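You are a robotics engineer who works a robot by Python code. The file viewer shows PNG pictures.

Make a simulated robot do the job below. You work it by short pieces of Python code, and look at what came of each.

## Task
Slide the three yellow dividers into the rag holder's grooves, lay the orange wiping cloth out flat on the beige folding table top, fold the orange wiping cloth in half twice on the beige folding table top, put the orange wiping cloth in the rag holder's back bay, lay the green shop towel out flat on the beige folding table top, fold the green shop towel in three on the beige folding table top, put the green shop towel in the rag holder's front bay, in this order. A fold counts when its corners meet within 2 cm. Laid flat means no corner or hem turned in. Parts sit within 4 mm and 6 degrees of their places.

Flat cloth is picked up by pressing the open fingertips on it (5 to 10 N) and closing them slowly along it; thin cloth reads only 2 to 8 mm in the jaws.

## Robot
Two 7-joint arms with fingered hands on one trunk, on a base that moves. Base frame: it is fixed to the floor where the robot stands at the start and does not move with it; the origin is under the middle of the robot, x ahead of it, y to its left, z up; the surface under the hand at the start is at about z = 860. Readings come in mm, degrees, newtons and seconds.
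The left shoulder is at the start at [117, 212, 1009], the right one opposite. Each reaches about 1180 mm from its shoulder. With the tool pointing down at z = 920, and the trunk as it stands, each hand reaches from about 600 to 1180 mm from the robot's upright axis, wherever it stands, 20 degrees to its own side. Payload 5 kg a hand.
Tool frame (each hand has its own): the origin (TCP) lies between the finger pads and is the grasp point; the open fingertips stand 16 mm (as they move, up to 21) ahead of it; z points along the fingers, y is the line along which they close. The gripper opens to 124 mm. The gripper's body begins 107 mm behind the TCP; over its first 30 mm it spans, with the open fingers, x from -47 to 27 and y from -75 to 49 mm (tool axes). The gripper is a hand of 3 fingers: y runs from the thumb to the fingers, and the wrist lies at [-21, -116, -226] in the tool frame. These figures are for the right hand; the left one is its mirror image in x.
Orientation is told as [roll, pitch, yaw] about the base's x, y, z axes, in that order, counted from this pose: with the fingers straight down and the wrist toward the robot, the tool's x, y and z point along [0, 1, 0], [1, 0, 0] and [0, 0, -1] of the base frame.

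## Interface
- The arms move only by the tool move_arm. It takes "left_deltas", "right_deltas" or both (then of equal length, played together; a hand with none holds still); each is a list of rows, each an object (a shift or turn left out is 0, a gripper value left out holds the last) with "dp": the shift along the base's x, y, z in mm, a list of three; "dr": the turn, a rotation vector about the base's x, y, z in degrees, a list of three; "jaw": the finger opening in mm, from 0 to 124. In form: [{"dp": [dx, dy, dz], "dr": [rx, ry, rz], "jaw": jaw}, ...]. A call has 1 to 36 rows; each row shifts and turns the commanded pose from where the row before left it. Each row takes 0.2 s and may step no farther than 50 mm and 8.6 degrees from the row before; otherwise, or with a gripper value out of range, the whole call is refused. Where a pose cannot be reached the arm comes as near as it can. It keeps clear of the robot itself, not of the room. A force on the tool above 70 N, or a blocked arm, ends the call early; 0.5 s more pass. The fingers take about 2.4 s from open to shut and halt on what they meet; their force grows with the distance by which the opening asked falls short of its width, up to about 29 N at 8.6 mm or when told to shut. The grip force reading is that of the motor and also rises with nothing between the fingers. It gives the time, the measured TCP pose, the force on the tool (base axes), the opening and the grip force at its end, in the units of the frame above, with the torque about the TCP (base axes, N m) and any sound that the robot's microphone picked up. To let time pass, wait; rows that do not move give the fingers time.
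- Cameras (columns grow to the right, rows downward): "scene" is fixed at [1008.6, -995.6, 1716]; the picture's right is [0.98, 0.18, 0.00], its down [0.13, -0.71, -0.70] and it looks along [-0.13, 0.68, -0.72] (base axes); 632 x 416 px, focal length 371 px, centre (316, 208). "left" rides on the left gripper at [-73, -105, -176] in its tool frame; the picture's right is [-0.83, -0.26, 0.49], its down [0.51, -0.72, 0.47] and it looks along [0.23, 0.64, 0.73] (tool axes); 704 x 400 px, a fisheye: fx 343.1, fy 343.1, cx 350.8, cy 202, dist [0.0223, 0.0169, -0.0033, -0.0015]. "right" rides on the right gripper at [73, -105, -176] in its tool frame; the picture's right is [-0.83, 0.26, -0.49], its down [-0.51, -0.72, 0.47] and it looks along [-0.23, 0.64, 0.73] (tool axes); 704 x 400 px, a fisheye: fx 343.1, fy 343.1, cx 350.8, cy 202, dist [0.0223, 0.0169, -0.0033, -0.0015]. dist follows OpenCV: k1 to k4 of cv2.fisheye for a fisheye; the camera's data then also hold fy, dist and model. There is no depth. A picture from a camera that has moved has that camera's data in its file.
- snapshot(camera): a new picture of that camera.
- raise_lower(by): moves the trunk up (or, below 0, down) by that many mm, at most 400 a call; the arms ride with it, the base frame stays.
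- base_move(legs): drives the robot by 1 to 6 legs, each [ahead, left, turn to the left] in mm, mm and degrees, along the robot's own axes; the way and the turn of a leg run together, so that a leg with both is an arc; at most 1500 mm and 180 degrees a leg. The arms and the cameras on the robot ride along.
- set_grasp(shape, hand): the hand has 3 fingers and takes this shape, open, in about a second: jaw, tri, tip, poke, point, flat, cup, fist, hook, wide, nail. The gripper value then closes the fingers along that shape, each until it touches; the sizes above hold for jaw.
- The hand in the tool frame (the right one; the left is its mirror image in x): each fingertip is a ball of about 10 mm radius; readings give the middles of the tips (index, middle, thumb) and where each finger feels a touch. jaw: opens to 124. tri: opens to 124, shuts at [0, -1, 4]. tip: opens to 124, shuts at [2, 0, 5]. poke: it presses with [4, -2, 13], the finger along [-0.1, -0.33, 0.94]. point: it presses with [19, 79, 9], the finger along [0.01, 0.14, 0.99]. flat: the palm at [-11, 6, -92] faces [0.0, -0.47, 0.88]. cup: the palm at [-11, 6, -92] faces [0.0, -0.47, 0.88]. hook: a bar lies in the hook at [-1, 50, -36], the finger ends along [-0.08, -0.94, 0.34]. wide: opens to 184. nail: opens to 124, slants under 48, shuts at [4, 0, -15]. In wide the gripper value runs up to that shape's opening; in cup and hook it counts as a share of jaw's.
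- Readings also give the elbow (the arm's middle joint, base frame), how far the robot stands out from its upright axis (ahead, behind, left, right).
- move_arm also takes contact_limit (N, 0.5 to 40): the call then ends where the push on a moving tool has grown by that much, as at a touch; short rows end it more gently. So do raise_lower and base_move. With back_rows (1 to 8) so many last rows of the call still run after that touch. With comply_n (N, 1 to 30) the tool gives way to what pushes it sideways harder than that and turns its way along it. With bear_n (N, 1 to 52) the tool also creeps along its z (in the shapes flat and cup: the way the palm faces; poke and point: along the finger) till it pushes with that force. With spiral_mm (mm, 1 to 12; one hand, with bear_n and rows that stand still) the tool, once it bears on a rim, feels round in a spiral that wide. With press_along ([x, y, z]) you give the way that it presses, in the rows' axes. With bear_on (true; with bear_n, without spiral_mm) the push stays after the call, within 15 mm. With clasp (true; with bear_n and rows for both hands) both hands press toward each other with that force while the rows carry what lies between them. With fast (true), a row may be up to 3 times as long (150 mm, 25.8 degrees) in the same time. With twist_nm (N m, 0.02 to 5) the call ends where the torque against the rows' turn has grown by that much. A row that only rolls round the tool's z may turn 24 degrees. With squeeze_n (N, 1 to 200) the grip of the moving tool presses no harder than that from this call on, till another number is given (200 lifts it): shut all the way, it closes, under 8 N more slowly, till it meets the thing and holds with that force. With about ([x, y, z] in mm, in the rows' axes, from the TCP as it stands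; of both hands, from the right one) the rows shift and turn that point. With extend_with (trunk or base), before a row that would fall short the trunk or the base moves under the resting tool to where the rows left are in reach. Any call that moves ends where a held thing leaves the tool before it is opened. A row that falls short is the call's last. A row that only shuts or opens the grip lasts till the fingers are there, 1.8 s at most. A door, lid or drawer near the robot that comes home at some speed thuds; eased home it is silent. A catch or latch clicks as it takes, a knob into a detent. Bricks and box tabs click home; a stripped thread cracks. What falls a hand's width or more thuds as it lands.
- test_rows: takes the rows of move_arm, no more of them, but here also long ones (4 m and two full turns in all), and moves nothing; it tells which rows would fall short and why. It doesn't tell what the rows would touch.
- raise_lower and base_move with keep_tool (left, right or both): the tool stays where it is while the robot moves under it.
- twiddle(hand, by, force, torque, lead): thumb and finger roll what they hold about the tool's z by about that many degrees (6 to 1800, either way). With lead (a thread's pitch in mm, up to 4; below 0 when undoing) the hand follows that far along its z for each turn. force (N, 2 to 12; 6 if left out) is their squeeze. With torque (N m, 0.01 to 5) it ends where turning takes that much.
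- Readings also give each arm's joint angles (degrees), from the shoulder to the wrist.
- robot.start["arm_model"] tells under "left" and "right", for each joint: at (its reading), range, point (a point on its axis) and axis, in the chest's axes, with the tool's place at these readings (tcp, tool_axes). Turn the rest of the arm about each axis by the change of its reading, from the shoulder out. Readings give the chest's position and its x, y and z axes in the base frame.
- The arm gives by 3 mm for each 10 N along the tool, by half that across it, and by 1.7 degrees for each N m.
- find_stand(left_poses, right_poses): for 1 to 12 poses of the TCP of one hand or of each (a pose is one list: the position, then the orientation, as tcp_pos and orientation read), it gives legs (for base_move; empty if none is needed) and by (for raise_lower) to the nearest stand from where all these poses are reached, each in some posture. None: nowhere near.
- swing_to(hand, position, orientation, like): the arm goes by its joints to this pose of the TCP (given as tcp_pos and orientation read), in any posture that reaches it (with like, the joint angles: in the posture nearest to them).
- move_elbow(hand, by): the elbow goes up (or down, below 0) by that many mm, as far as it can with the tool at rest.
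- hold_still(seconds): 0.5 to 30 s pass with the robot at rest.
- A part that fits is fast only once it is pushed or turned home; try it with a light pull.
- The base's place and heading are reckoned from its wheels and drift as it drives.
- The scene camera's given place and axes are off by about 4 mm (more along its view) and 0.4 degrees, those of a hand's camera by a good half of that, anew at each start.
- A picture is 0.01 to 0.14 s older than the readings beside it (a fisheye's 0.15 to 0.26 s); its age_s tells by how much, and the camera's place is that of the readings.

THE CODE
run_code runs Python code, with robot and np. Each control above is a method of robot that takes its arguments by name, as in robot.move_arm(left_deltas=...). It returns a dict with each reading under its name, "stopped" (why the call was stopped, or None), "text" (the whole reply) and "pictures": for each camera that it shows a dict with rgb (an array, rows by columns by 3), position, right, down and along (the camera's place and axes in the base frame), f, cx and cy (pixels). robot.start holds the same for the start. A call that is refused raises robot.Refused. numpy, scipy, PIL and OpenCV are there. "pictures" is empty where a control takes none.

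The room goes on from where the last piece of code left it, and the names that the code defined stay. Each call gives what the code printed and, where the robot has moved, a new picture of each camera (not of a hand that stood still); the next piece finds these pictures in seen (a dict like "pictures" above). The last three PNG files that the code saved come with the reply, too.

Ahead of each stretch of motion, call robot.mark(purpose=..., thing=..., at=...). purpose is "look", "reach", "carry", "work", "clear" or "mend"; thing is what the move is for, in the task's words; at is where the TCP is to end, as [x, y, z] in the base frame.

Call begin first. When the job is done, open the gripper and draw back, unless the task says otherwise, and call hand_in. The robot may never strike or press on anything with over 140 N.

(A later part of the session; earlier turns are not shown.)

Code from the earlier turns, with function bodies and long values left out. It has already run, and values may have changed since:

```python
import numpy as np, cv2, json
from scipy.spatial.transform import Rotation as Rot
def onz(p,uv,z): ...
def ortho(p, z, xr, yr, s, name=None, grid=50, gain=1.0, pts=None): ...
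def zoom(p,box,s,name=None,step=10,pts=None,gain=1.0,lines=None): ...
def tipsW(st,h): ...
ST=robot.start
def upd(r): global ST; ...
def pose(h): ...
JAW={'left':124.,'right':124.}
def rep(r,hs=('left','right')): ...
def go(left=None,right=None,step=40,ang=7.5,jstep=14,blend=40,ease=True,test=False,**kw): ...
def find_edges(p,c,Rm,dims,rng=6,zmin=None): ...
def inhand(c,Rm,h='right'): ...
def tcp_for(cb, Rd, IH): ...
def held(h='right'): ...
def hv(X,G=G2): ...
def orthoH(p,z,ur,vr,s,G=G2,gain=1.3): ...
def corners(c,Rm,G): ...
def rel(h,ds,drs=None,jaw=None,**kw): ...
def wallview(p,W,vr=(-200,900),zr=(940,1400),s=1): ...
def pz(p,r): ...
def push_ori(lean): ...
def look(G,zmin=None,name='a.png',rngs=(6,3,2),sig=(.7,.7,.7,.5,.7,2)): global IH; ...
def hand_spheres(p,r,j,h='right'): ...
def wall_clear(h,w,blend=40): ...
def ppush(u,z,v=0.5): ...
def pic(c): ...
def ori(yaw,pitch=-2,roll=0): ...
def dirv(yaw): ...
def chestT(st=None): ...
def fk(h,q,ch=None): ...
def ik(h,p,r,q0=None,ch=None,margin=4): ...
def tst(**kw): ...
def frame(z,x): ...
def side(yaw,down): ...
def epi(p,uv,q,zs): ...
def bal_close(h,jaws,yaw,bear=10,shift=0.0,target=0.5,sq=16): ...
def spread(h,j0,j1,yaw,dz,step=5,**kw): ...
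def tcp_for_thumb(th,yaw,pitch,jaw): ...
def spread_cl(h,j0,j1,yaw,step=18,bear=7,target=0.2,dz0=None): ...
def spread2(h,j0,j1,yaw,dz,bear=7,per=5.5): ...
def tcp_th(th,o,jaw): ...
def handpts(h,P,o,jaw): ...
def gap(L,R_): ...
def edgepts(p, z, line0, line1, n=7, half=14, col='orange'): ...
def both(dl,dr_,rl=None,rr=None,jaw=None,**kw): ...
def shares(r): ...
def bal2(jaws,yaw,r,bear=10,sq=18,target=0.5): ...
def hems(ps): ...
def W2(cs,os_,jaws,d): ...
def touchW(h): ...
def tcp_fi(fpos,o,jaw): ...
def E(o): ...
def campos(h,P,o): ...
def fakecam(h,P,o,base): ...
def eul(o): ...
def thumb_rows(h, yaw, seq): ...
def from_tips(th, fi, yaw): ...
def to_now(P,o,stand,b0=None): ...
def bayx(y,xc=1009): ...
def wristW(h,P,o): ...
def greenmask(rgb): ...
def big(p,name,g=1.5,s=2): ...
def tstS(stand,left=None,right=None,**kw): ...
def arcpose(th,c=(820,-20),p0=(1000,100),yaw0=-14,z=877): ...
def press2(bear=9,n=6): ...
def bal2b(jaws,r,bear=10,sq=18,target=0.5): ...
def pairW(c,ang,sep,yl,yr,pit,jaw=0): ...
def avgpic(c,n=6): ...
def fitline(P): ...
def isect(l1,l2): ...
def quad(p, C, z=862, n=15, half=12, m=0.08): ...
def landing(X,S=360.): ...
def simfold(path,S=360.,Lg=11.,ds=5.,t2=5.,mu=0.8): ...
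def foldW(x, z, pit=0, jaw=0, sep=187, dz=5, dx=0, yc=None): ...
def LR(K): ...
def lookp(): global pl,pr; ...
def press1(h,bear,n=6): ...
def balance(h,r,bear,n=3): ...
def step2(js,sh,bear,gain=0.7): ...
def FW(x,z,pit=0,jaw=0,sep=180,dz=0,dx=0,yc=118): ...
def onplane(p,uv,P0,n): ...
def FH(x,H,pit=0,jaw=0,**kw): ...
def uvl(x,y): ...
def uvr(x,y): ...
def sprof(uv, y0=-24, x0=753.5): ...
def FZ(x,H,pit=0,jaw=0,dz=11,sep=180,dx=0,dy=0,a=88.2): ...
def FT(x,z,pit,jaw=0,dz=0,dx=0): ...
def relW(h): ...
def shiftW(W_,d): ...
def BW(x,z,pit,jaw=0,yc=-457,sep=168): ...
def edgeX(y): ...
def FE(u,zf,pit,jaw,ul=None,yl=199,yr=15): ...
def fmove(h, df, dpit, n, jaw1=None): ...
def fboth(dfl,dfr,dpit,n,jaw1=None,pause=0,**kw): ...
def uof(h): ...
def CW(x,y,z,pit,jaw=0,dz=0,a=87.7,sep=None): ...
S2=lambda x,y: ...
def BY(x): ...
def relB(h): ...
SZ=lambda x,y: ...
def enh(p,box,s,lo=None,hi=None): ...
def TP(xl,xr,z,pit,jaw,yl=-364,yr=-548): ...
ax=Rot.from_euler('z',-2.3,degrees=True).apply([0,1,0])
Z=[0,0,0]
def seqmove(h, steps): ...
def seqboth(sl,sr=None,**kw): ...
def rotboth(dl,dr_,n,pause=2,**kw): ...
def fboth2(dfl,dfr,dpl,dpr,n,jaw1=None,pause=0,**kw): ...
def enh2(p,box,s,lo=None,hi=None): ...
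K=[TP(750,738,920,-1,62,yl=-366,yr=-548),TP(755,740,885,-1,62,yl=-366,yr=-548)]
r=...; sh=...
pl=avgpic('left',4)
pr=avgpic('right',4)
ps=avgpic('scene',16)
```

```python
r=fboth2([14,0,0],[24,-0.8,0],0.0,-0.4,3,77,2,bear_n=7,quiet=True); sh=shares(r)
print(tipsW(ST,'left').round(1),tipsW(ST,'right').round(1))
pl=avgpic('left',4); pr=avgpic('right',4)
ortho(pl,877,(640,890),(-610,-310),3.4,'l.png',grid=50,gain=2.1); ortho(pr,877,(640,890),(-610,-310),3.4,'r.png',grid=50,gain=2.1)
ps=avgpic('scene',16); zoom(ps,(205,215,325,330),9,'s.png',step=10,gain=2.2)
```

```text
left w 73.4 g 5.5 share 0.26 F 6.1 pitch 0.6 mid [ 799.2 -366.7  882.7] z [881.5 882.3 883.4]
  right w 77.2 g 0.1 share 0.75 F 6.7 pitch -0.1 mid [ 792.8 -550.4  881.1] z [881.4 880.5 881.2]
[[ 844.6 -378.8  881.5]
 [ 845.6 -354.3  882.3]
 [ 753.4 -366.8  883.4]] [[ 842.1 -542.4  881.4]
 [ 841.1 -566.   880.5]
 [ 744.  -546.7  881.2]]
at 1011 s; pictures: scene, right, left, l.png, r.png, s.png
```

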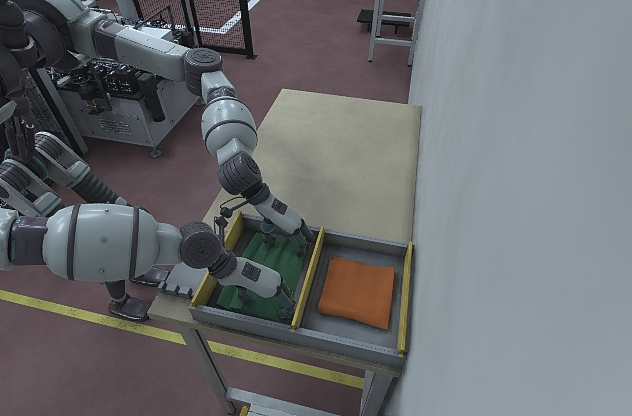

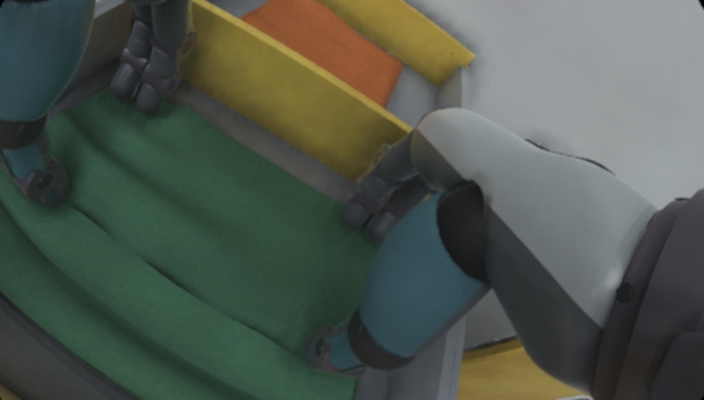

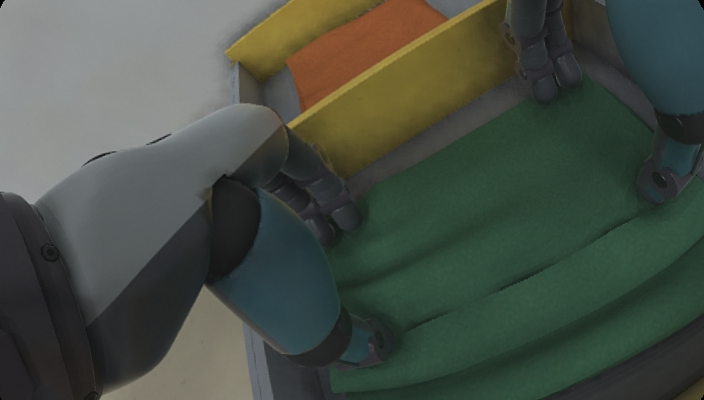

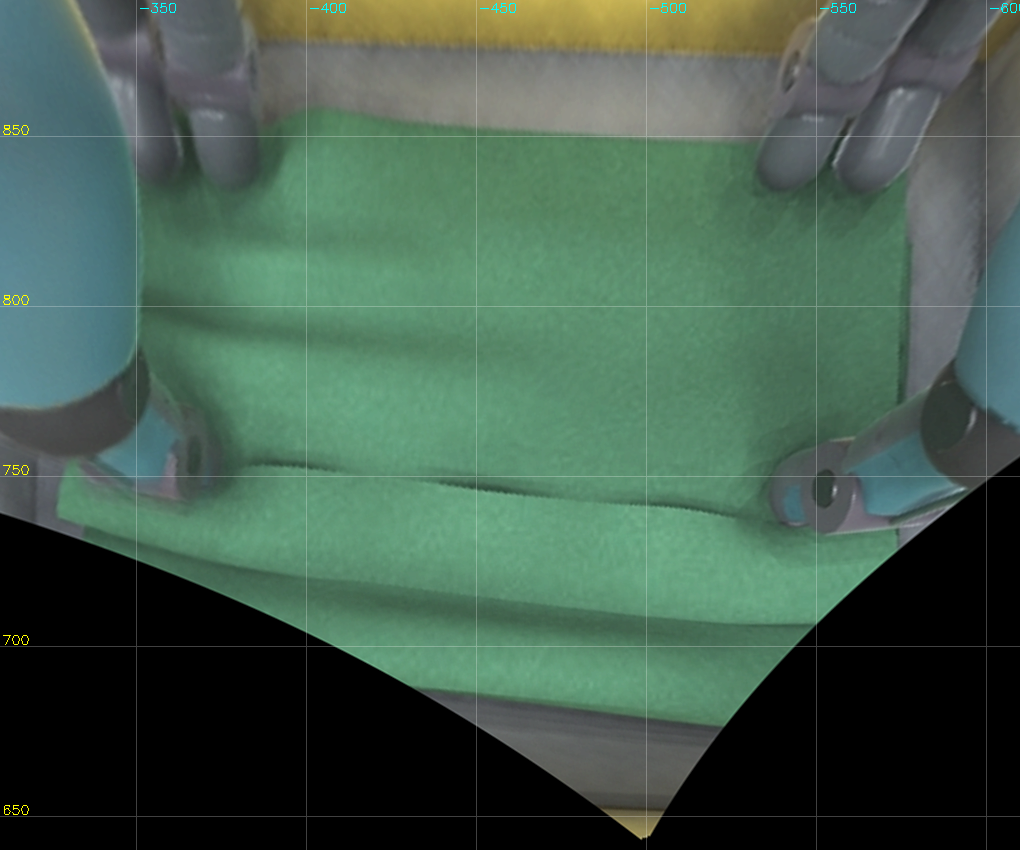

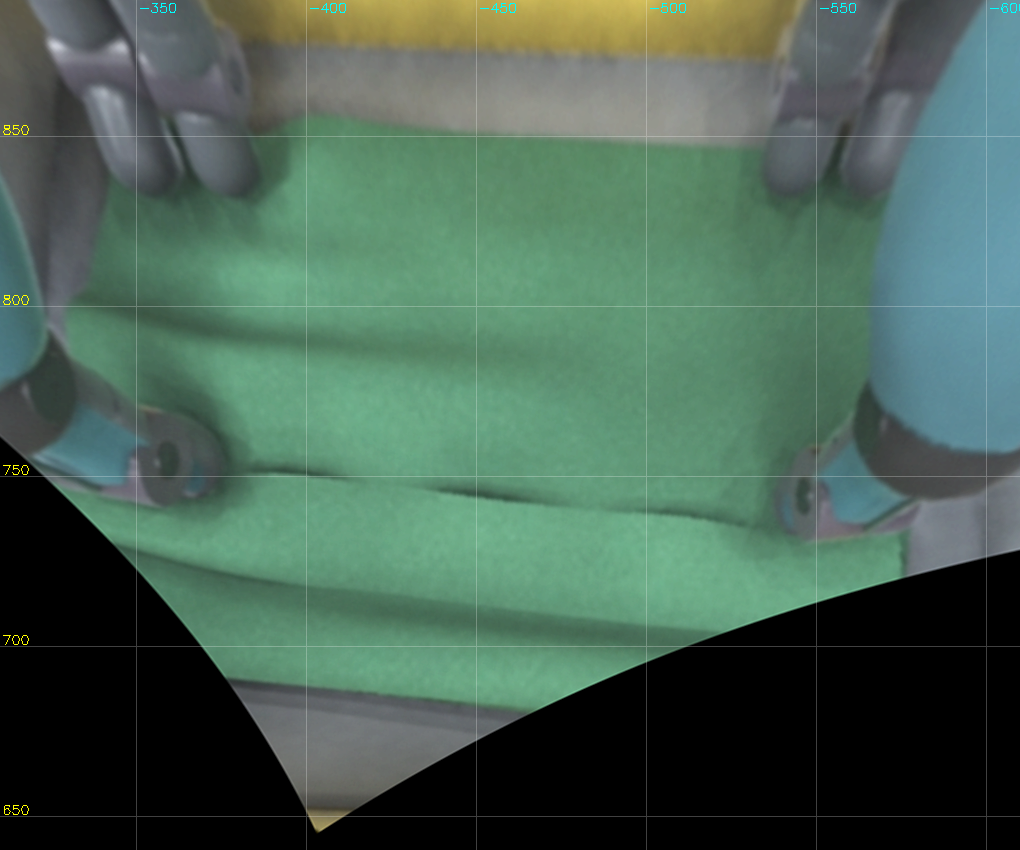

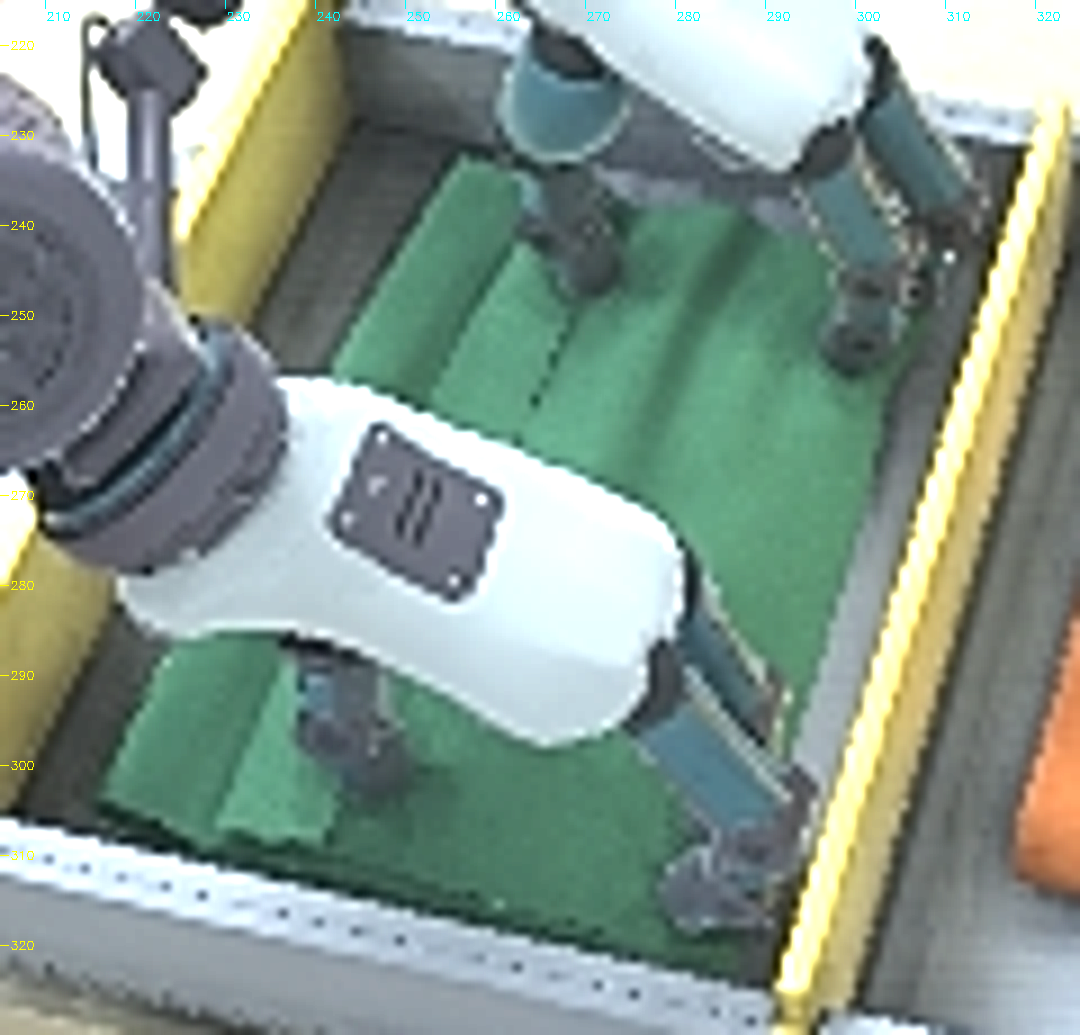

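```python
r=both([Z]*4,[Z]*4,[ax*1.0,Z,Z,Z],[ax*-0.1,Z,Z,Z],bear_n=6,quiet=True); sh=shares(r)
if max(r['left_grasp_force'],r['right_grasp_force'])<1.5:
    r=fboth2([0,0,0],[0,0,0],-0.4,-0.3,4,97,2,bear_n=6,quiet=True); sh=shares(r)
print(tipsW(ST,'left').round(1),tipsW(ST,'right').round(1))
pl=avgpic('left',3); pr=avgpic('right',3)
ortho(pl,877,(640,890),(-610,-310),3.4,'l.png',grid=50,gain=2.1); ortho(pr,877,(640,890),(-610,-310),3.4,'r.png',grid=50,gain=2.1)
ps=avgpic('scene',10); zoom(ps,(205,215,325,330),9,'s.png',step=10,gain=2.2)
```

```text
left w 65.3 g 0.3 share 0.74 F 6.3 pitch 1.2 mid [ 799.  -365.8  880.6] z [878.5 879.8 882. ]
  right w 77.2 g 0.0 share 0.74 F 6.0 pitch -0.4 mid [ 793.7 -550.7  881.5] z [881.7 881.4 881.4]
  left w 99.5 g 8.0 share 0.73 F 5.1 pitch 0.7 mid [ 789.2 -365.9  881.3] z [880.3 880.7 882.1]
  right w 98.5 g 0.0 share 0.24 F 4.7 pitch 0.1 mid [ 781.7 -548.5  879.6] z [878.2 879.  880.5]
[[ 846.4 -378.8  880.3]
 [ 851.4 -355.4  880.7]
 [ 729.4 -364.6  882.1]] [[ 843.1 -541.6  878.2]
 [ 843.7 -565.3  879. ]
 [ 719.9 -543.6  880.5]]
at 1015 s; pictures: scene, right, left, l.png, r.png, s.png
```

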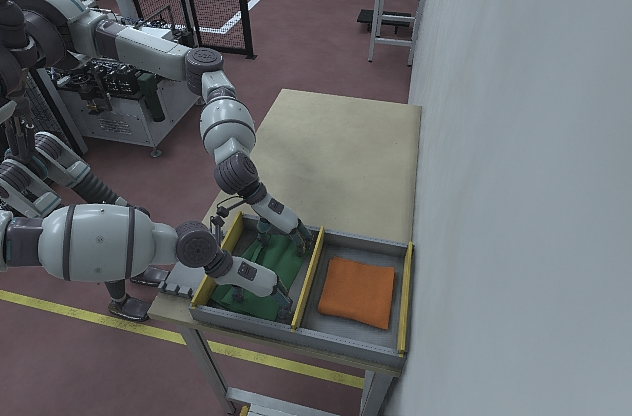

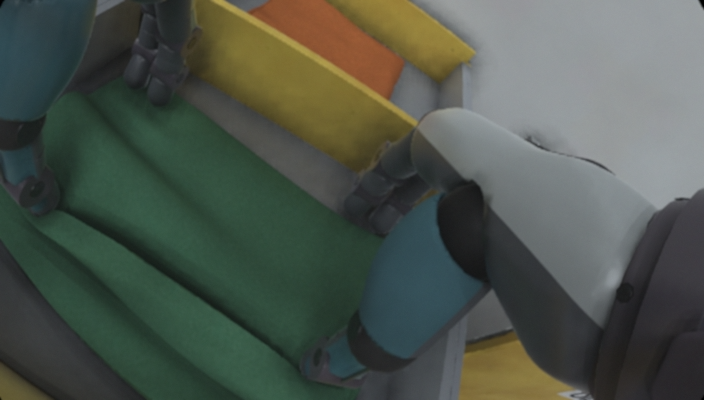

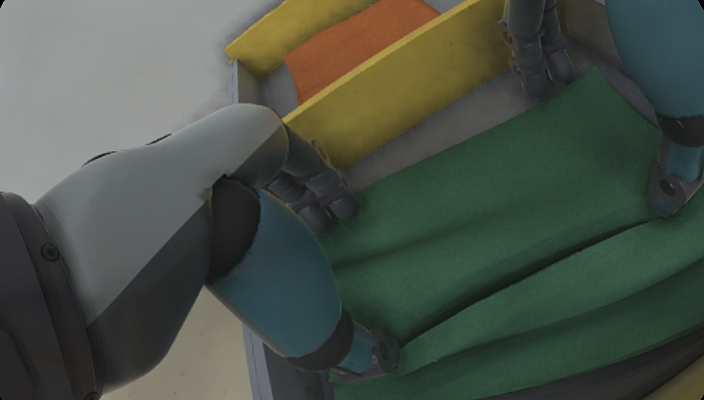

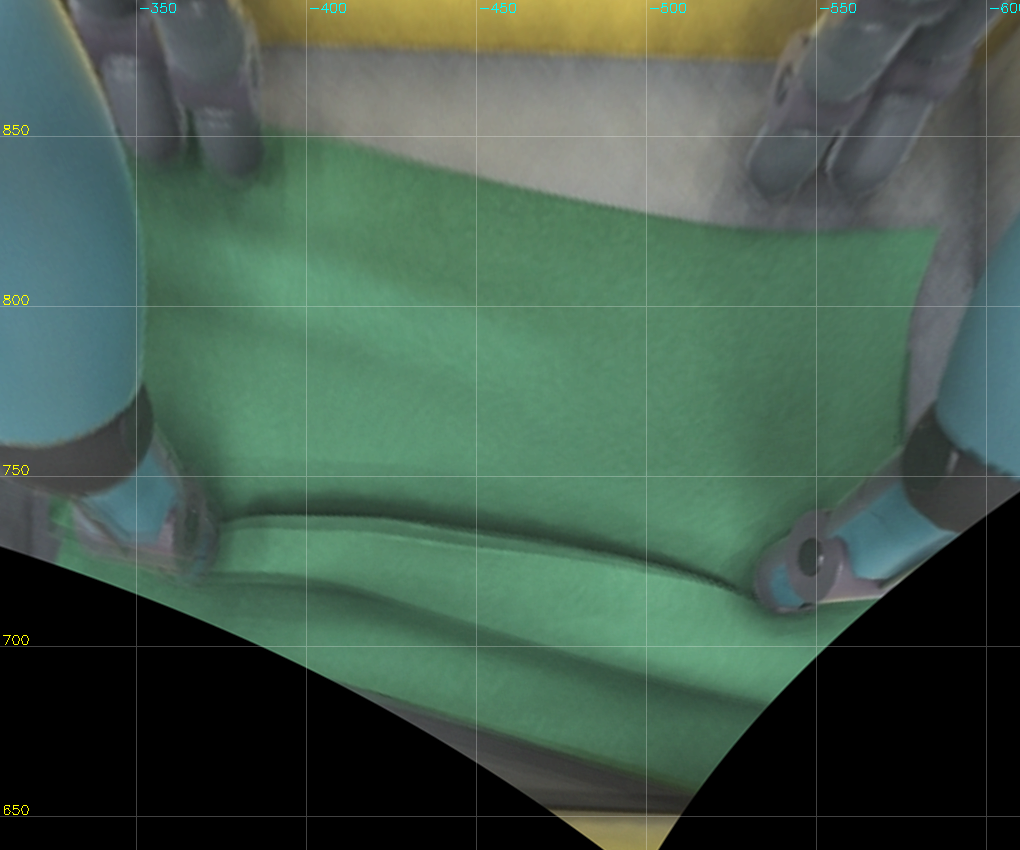

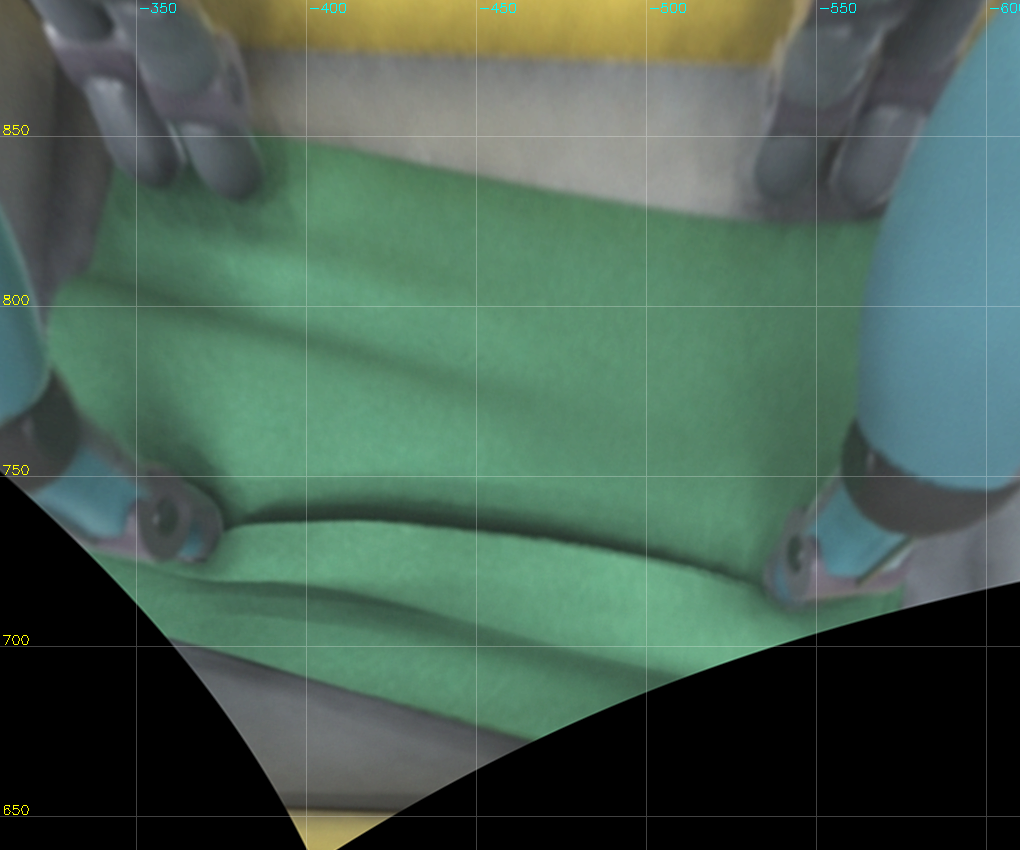

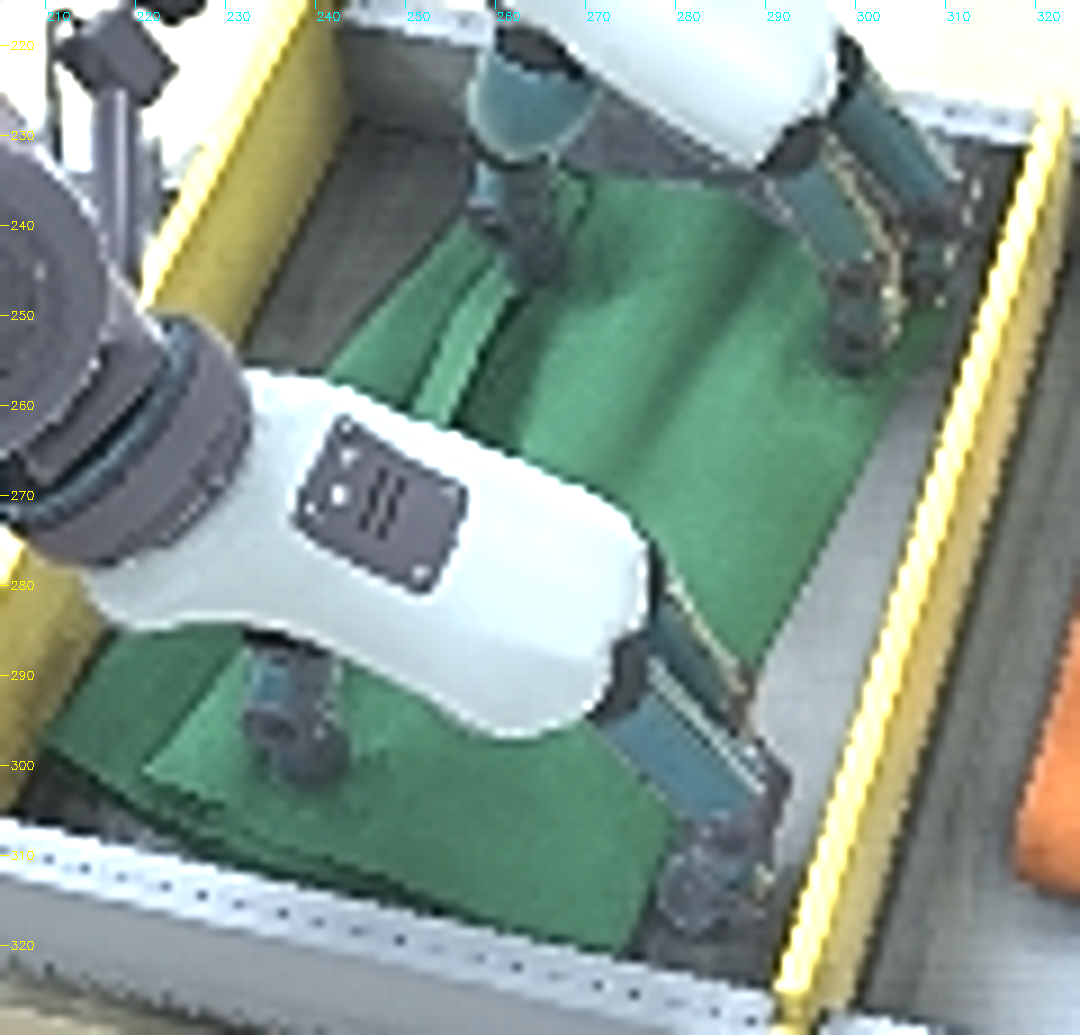

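```python
def tmove(h,dt,dpit,n,jaw1=None,dyaw=0):
    # rows that move the thumb's tip by dt, pitch by dpit, yaw by dyaw
    P,o=pose(h); j0=JAW[h]; j1=j0 if jaw1 is None else jaw1; e=o.as_euler('xyz',degrees=True)
    ds=[];drs=[];js=[]; prev=tcp_th([0,0,0],o,j0); op=o
    for k in range(1,n+1):
        t=k/n; oo=Rot.from_euler('xyz',[e[0],e[1]+dpit*t,e[2]+dyaw*t],degrees=True); j=j0+(j1-j0)*t; q=tcp_th(np.array(dt,float)*t,oo,j)
        ds.append(q-prev); prev=q; drs.append(np.degrees((oo*op.inv()).as_rotvec())); op=oo; js.append(j)
    return ds,drs,js
a=tmove('left',[0,0,-0.6],-4,2)
r=both(a[0]+[Z,Z],[[0,0,4],[2,0,10],[2,0,10],[0,0,4]],a[1]+[Z,Z],[Z]*4)
r=upd(robot.hold_still(seconds=0.5)); rep(r)
print(tipsW(ST,'left').round(1),tipsW(ST,'right').round(1))
pl=avgpic('left',3); pr=avgpic('right',3)
ortho(pl,877,(640,890),(-610,-310),3.4,'l.png',grid=50,gain=2.1); ortho(pr,877,(640,890),(-610,-310),3.4,'r.png',grid=50,gain=2.1)
ps=avgpic('scene',10); zoom(ps,(195,215,325,330),9,'s.png',step=10,gain=2.2)
```

```text
left [789.3, -368.5, 887.4] [-0.2, -2.3, -2.7] F [-0.3, 0.4, 2.6] T [0.01, 0.21, -0.01] w 95.5 g 0.0
right [789.3, -549.4, 907.6] [0.0, -0.2, -2.5] F [1.1, -1.0, -0.3] T [-0.02, -0.01, 0.01] w 97.9 g 0.0
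  | left joints allow a turn about the tool's z of: [100.0, -30.0] / right joints allow a turn about the tool's z of: [150.0, -20.0] / stops so far: 1
left [789.0, -368.7, 887.9] [-0.2, -2.3, -2.6] F [-1.1, 0.1, 3.5] T [-0.01, 0.25, -0.02] w 98.9 g 0.1
right [789.1, -549.4, 907.7] [0.0, -0.2, -2.5] F [0.2, -0.4, -0.1] T [0.0, 0.0, 0.01] w 97.9 g 0.2
  | stops so far: 1
[[ 846.6 -380.1  885.6]
 [ 847.9 -356.5  885. ]
 [ 728.4 -366.   882. ]] [[ 847.5 -543.6  902.7]
 [ 846.2 -567.3  903.2]
 [ 730.2 -547.1  903.6]]
at 1018 s; pictures: scene, right, left, l.png, r.png, s.png
```

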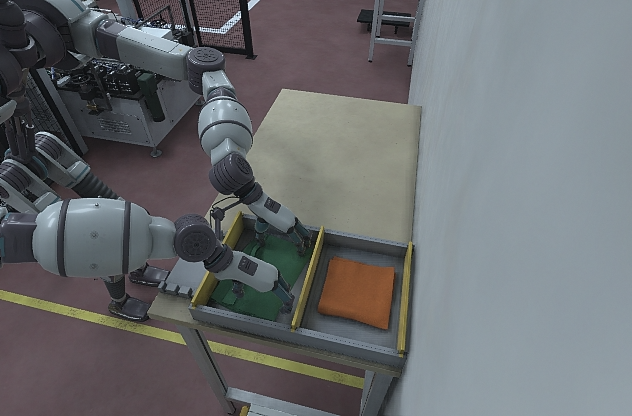

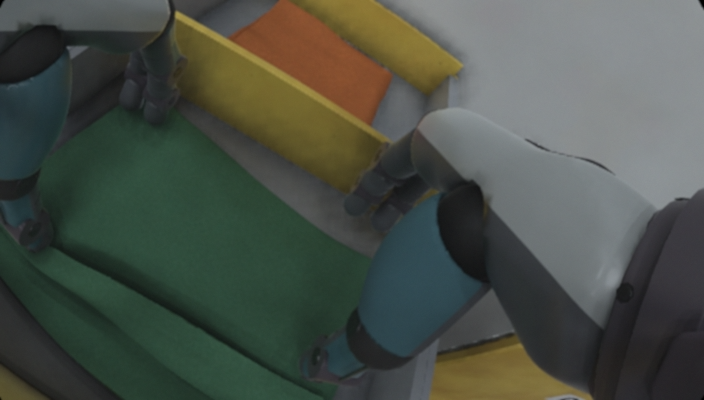

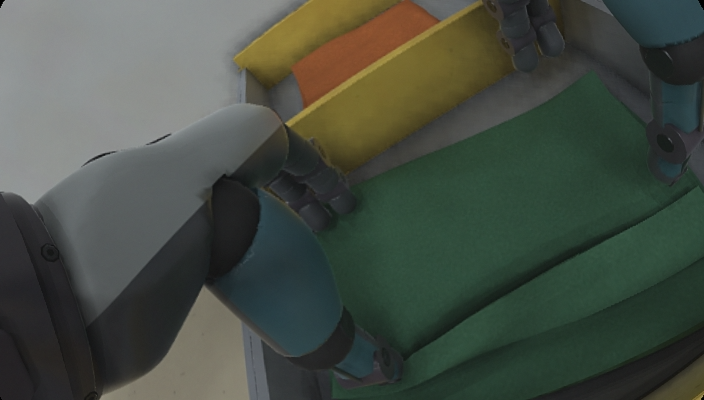

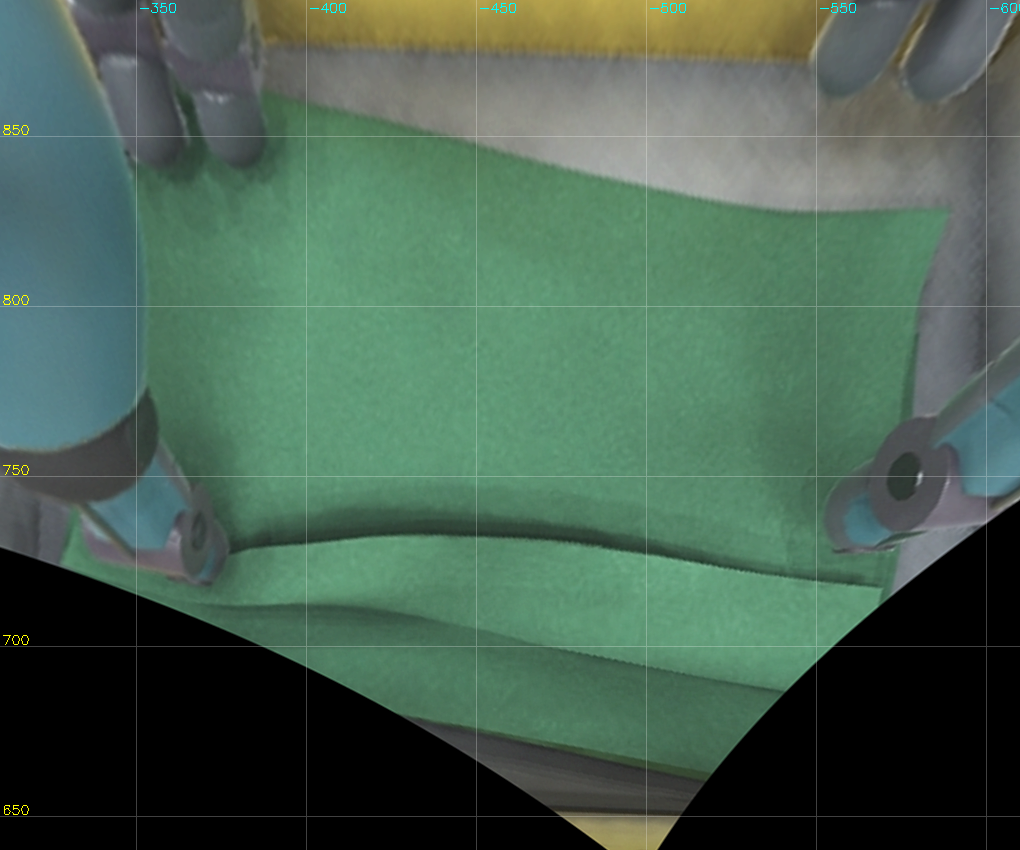

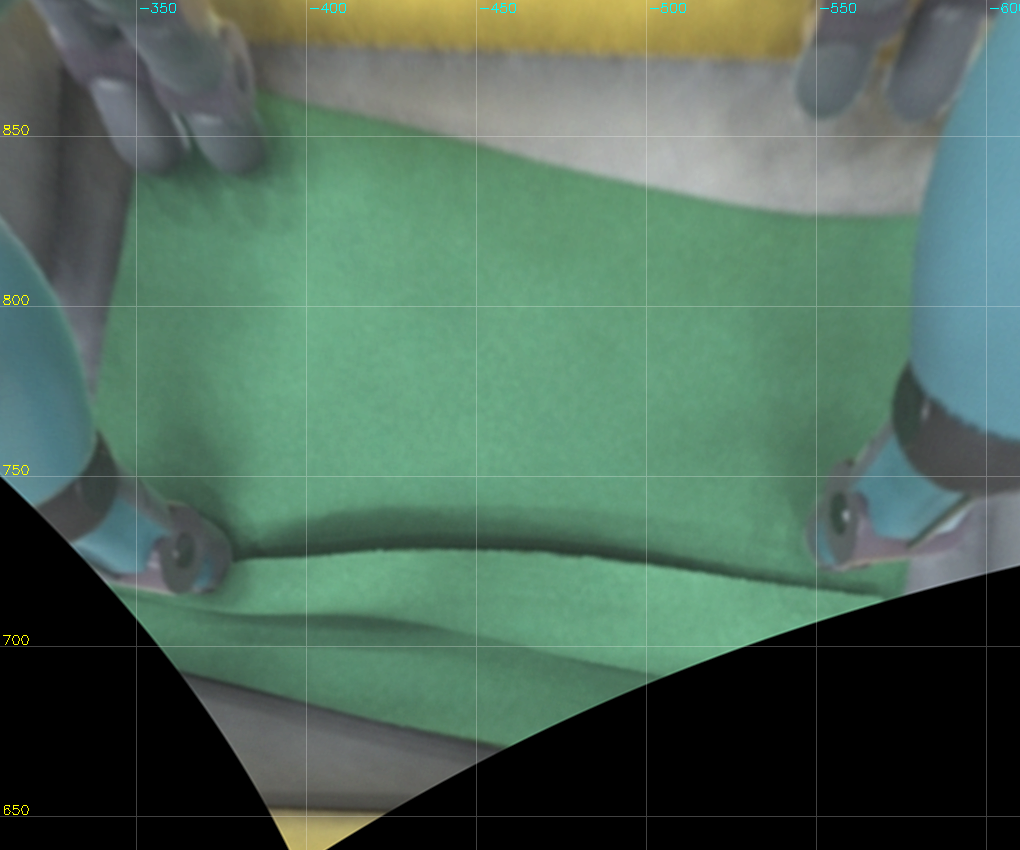

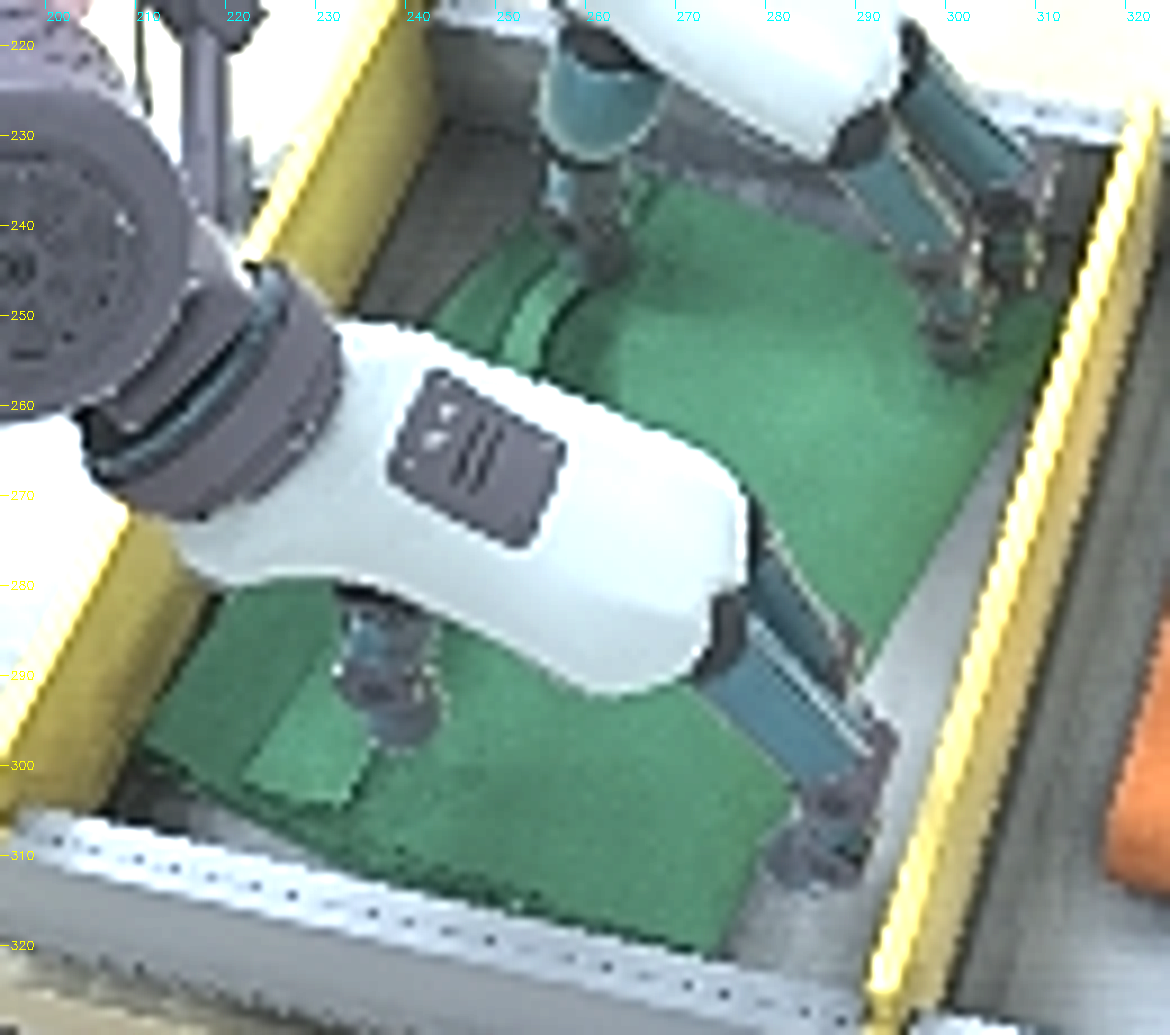

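```python
def TH(x,y,z,yaw,pit,jaw): o=ori(yaw,pit); return (tcp_th([x,y,z],o,jaw),o,jaw)
WR=[TH(748,-525,906,14,4,50),TH(752,-482,902,30,8,8),TH(750,-480,891,30,8,8)]
r=tst(right=WR+[TH(697,-478,891,30,10,8)],step=12,ang=4,jstep=9,blend=8)
if 'every row' in r['text']:
    robot.mark(purpose='mend',thing='green shop towel',at=[762,-473,893])
    r=go(right=WR,step=12,ang=4,jstep=9,blend=8)
    r=upd(robot.hold_still(seconds=0.5)); rep(r)
    print(tipsW(ST,'left').round(1),tipsW(ST,'right').round(1))
    pl=avgpic('left',3); pr=avgpic('right',3); big(pl,'l.png',2.0); big(pr,'r.png',2.0)
    ps=avgpic('scene',10); zoom(ps,(175,185,325,330),7,'s.png',step=10,gain=2.0)
```

```text
17 rows: right hand would fall short: row 10, 11 (row 10: joint 7 at its end (1 is at the shoulder); short by 9.0 mm and 3.0 degrees; another posture of the arm reaches the last pose; with extend_with the robot looks for a place from which the rows are in reach)
at 1018 s; pictures: scene
```

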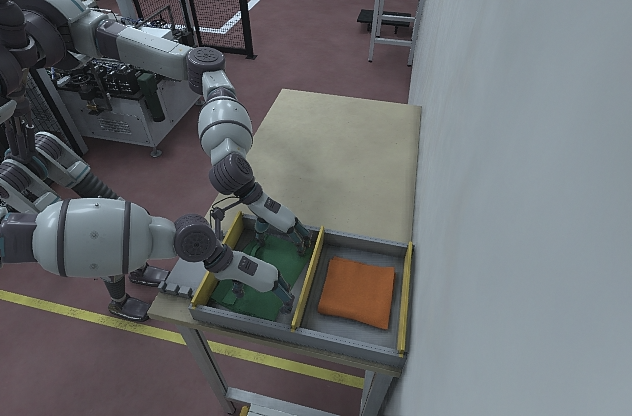

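```python
WR=[TH(746,-528,906,10,0,50),TH(750,-492,902,22,0,8),TH(748,-490,889,22,0,8)]
r=tst(right=WR+[TH(700,-488,890,22,5,8)],step=12,ang=4,jstep=9,blend=8)
if 'every row' in r['text']:
    robot.mark(purpose='mend',thing='green shop towel',at=[761,-485,893])
    r=go(right=WR,step=12,ang=4,jstep=9,blend=8)
    r=upd(robot.hold_still(seconds=0.5)); rep(r)
    print(tipsW(ST,'left').round(1),tipsW(ST,'right').round(1))
    pl=avgpic('left',3); pr=avgpic('right',3); big(pl,'l.png',2.0); big(pr,'r.png',2.0)
    ps=avgpic('scene',10); zoom(ps,(175,185,325,330),7,'s.png',step=10,gain=2.0)
```

```text
17 rows: every row is in reach
right [762.1, -485.7, 892.4] [-0.1, -0.1, 22.0] F [-1.3, 0.2, -0.3] T [0.02, -0.02, 0.0] w 10.8 g 3.0
  | right joints allow a turn about the tool's z of: [30.0, 0.0] / stops so far: 1
left [789.7, -368.5, 887.8] [-0.2, -2.4, -2.6] F [0.7, 0.4, 4.8] T [-0.02, 0.22, 0.01] w 96.2 g 0.1
right [762.0, -485.6, 892.4] [-0.1, -0.1, 22.0] F [0.5, 0.6, 0.8] T [0.01, 0.01, -0.01] w 8.1 g 0.0
  | stops so far: 1
[[ 847.3 -379.9  885.6]
 [ 848.6 -356.3  885. ]
 [ 730.7 -365.1  881.9]] [[ 770.5 -472.2  887.5]
 [ 779.8 -494.1  887.5]
 [ 749.  -491.2  889. ]]
at 1022 s; pictures: scene, right, l.png, r.png, s.png
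```

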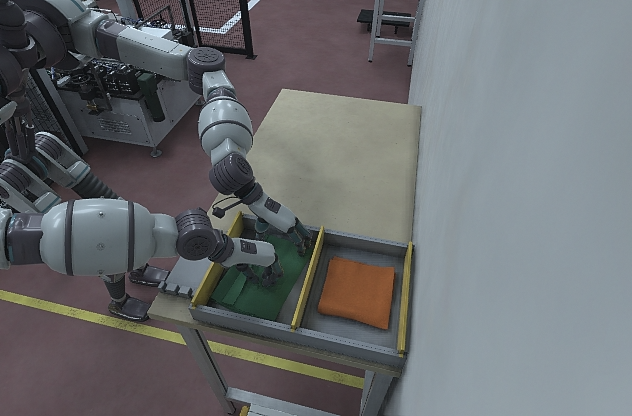

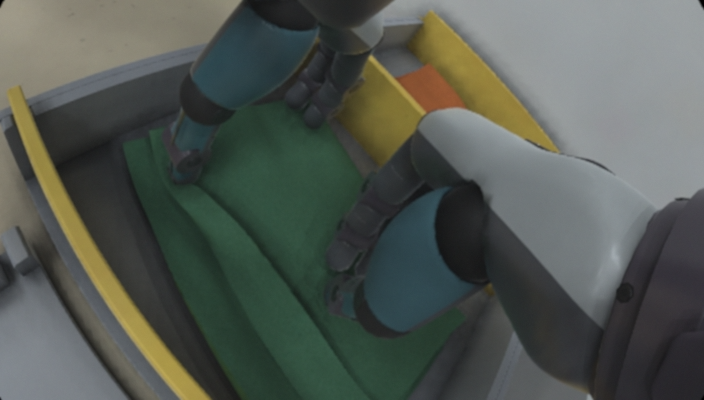

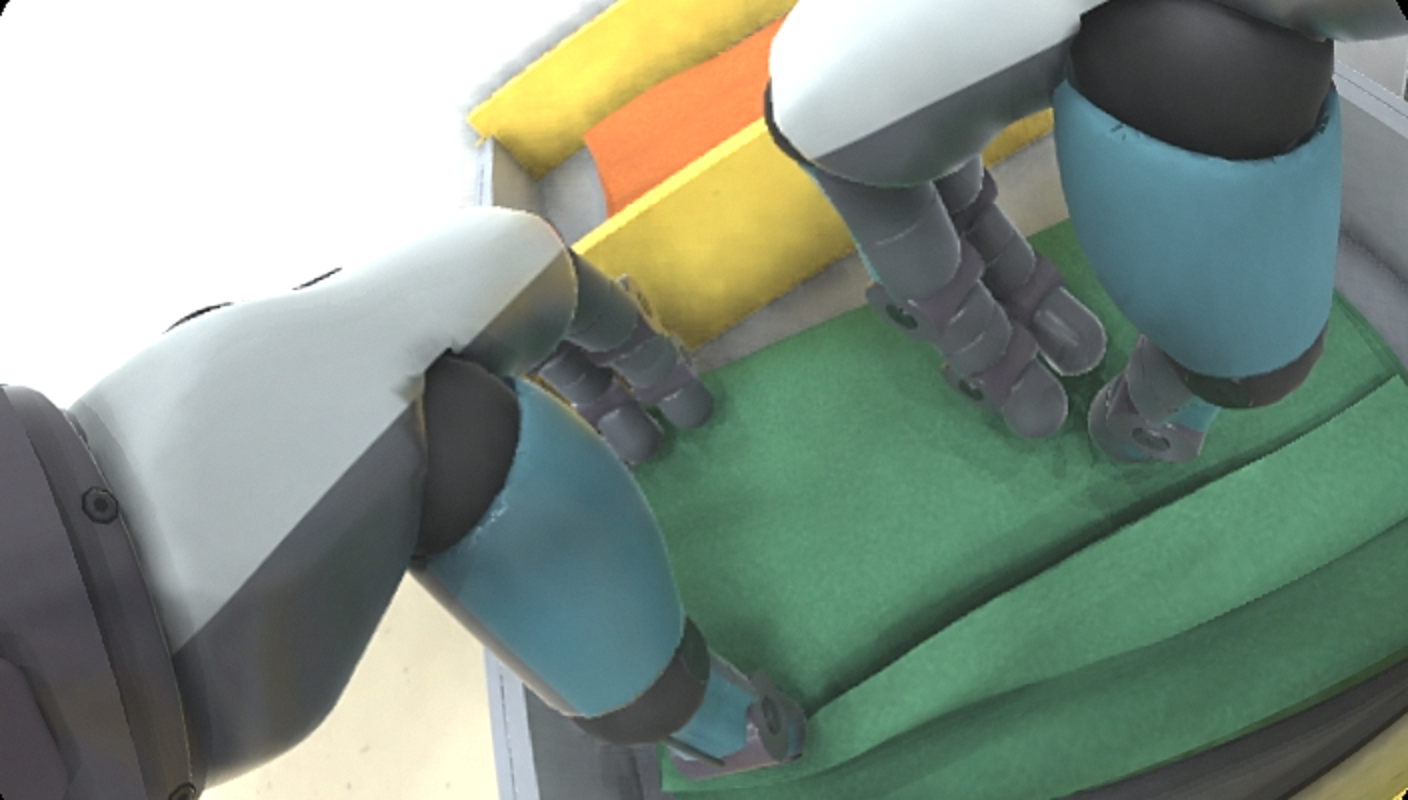

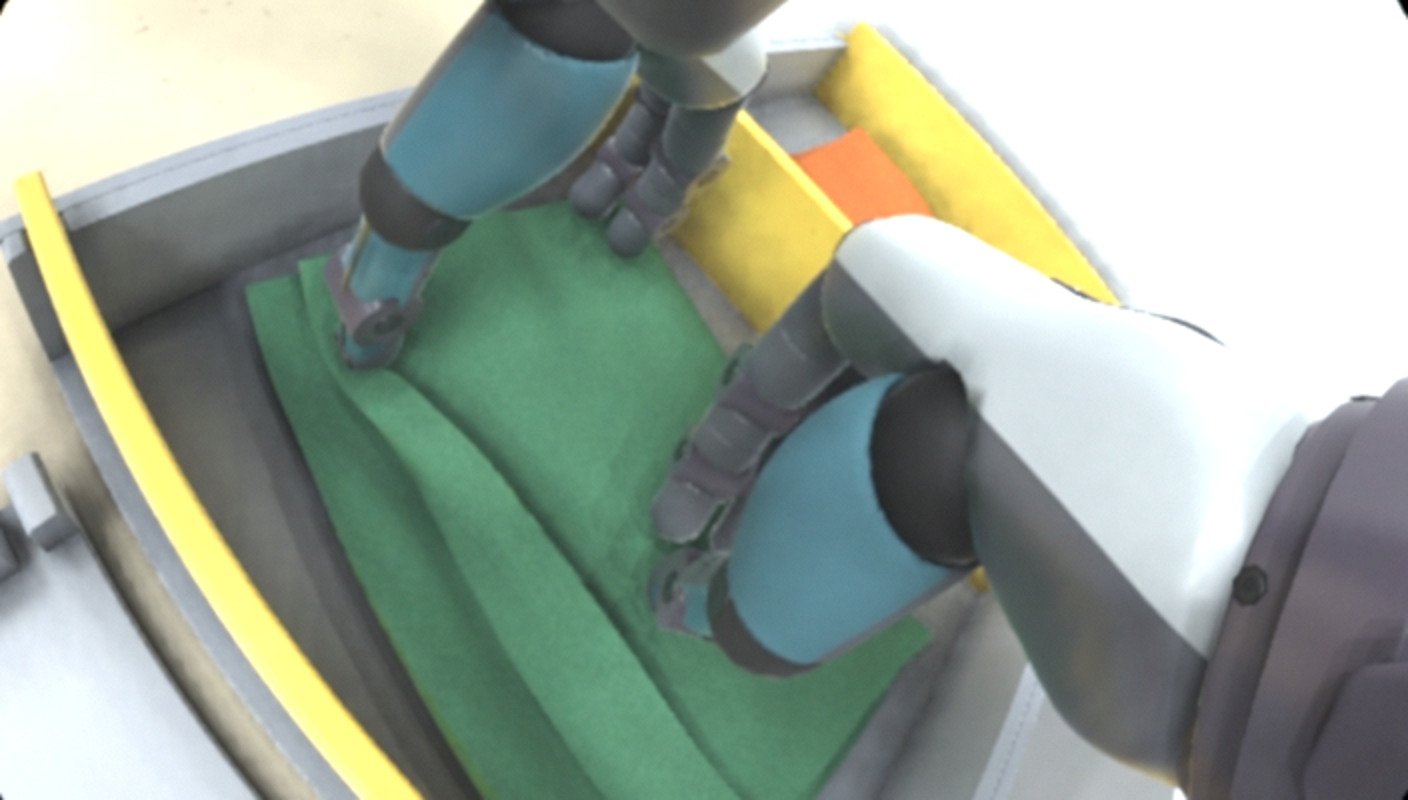

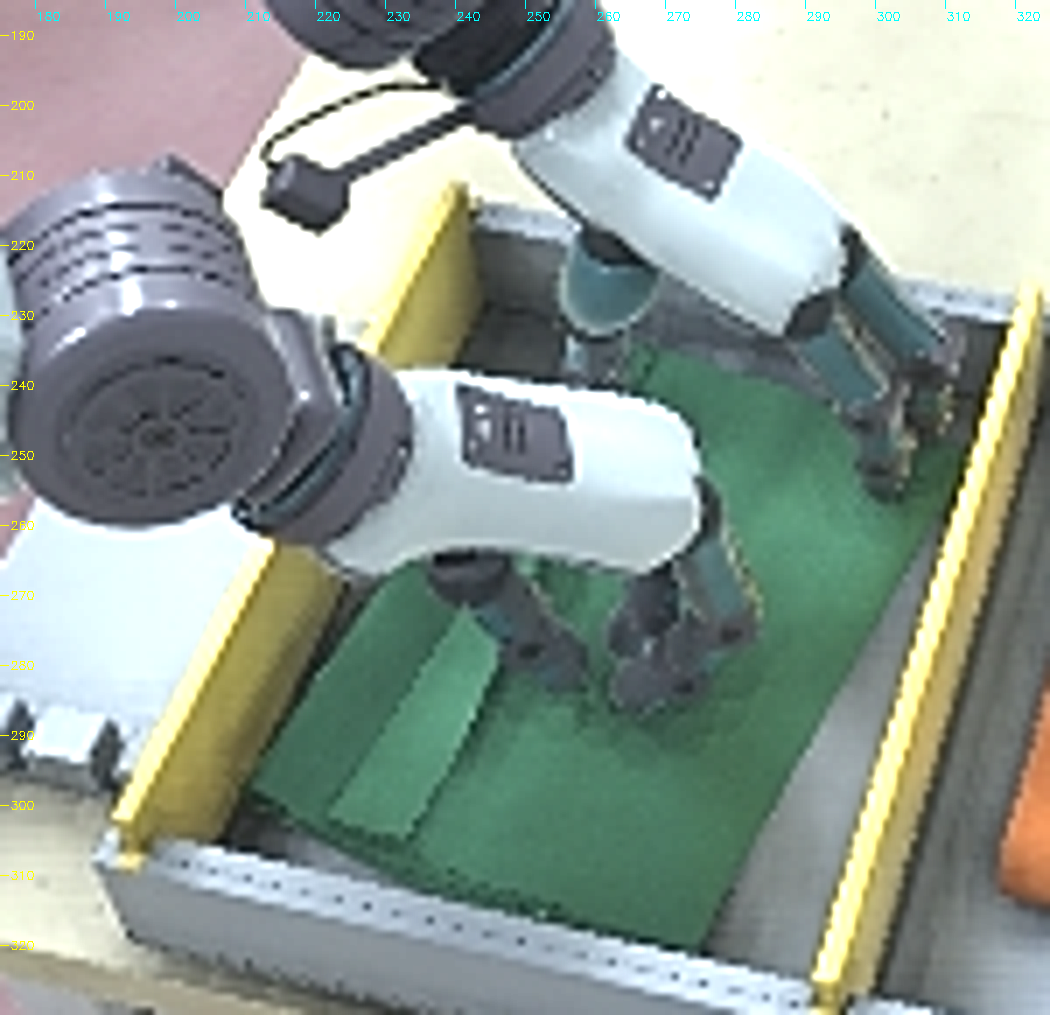

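```python
for z in (876,882,888,894):
    A=np.array([onz(pl,S2(*q),z) for q in ((900,662),(1000,597),(1100,541),(1200,487),(1300,434),(1397,377))]); B=np.array([onz(pr,S2(*q),z) for q in ((470,440),(540,530),(610,620),(680,725),(738,795))])
    C=np.array([onz(ps,(175+x/7,185+y/7),z) for x,y in ((499,660),(470,715),(440,775),(407,838))])
    f=lambda M,y: np.interp(-y,-M[:,1],M[:,0],left=np.nan,right=np.nan)
    print(z,[(y,round(f(A,y),1),round(f(B,y),1),round(f(C,y),1)) for y in (-420,-460,-490,-520,-560)])
```

```text
876 [(-420, np.float64(731.5), np.float64(734.2), np.float64(nan)), (-460, np.float64(731.3), np.float64(731.5), np.float64(nan)), (-490, np.float64(728.2), np.float64(728.1), np.float64(722.9)), (-520, np.float64(723.6), np.float64(721.8), np.float64(719.4)), (-560, np.float64(717.1), np.float64(nan), np.float64(715.0))]
882 [(-420, np.float64(729.6), np.float64(731.3), np.float64(nan)), (-460, np.float64(729.4), np.float64(728.6), np.float64(nan)), (-490, np.float64(726.3), np.float64(725.1), np.float64(nan)), (-520, np.float64(721.6), np.float64(718.8), np.float64(721.8)), (-560, np.float64(715.0), np.float64(nan), np.float64(717.4))]
888 [(-420, np.float64(727.8), np.float64(728.3), np.float64(nan)), (-460, np.float64(727.6), np.float64(725.7), np.float64(nan)), (-490, np.float64(724.4), np.float64(722.1), np.float64(nan)), (-520, np.float64(719.6), np.float64(715.8), np.float64(724.2)), (-560, np.float64(nan), np.float64(nan), np.float64(719.8))]
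894 [(-420, np.float64(725.9), np.float64(725.4), np.float64(nan)), (-460, np.float64(725.7), np.float64(722.8), np.float64(nan)), (-490, np.float64(722.4), np.float64(719.0), np.float64(nan)), (-520, np.float64(717.5), np.float64(713.0), np.float64(726.6)), (-560, np.float64(nan), np.float64(nan), np.float64(722.3))]
at 1022 s; pictures: none, as the robot has not moved
```

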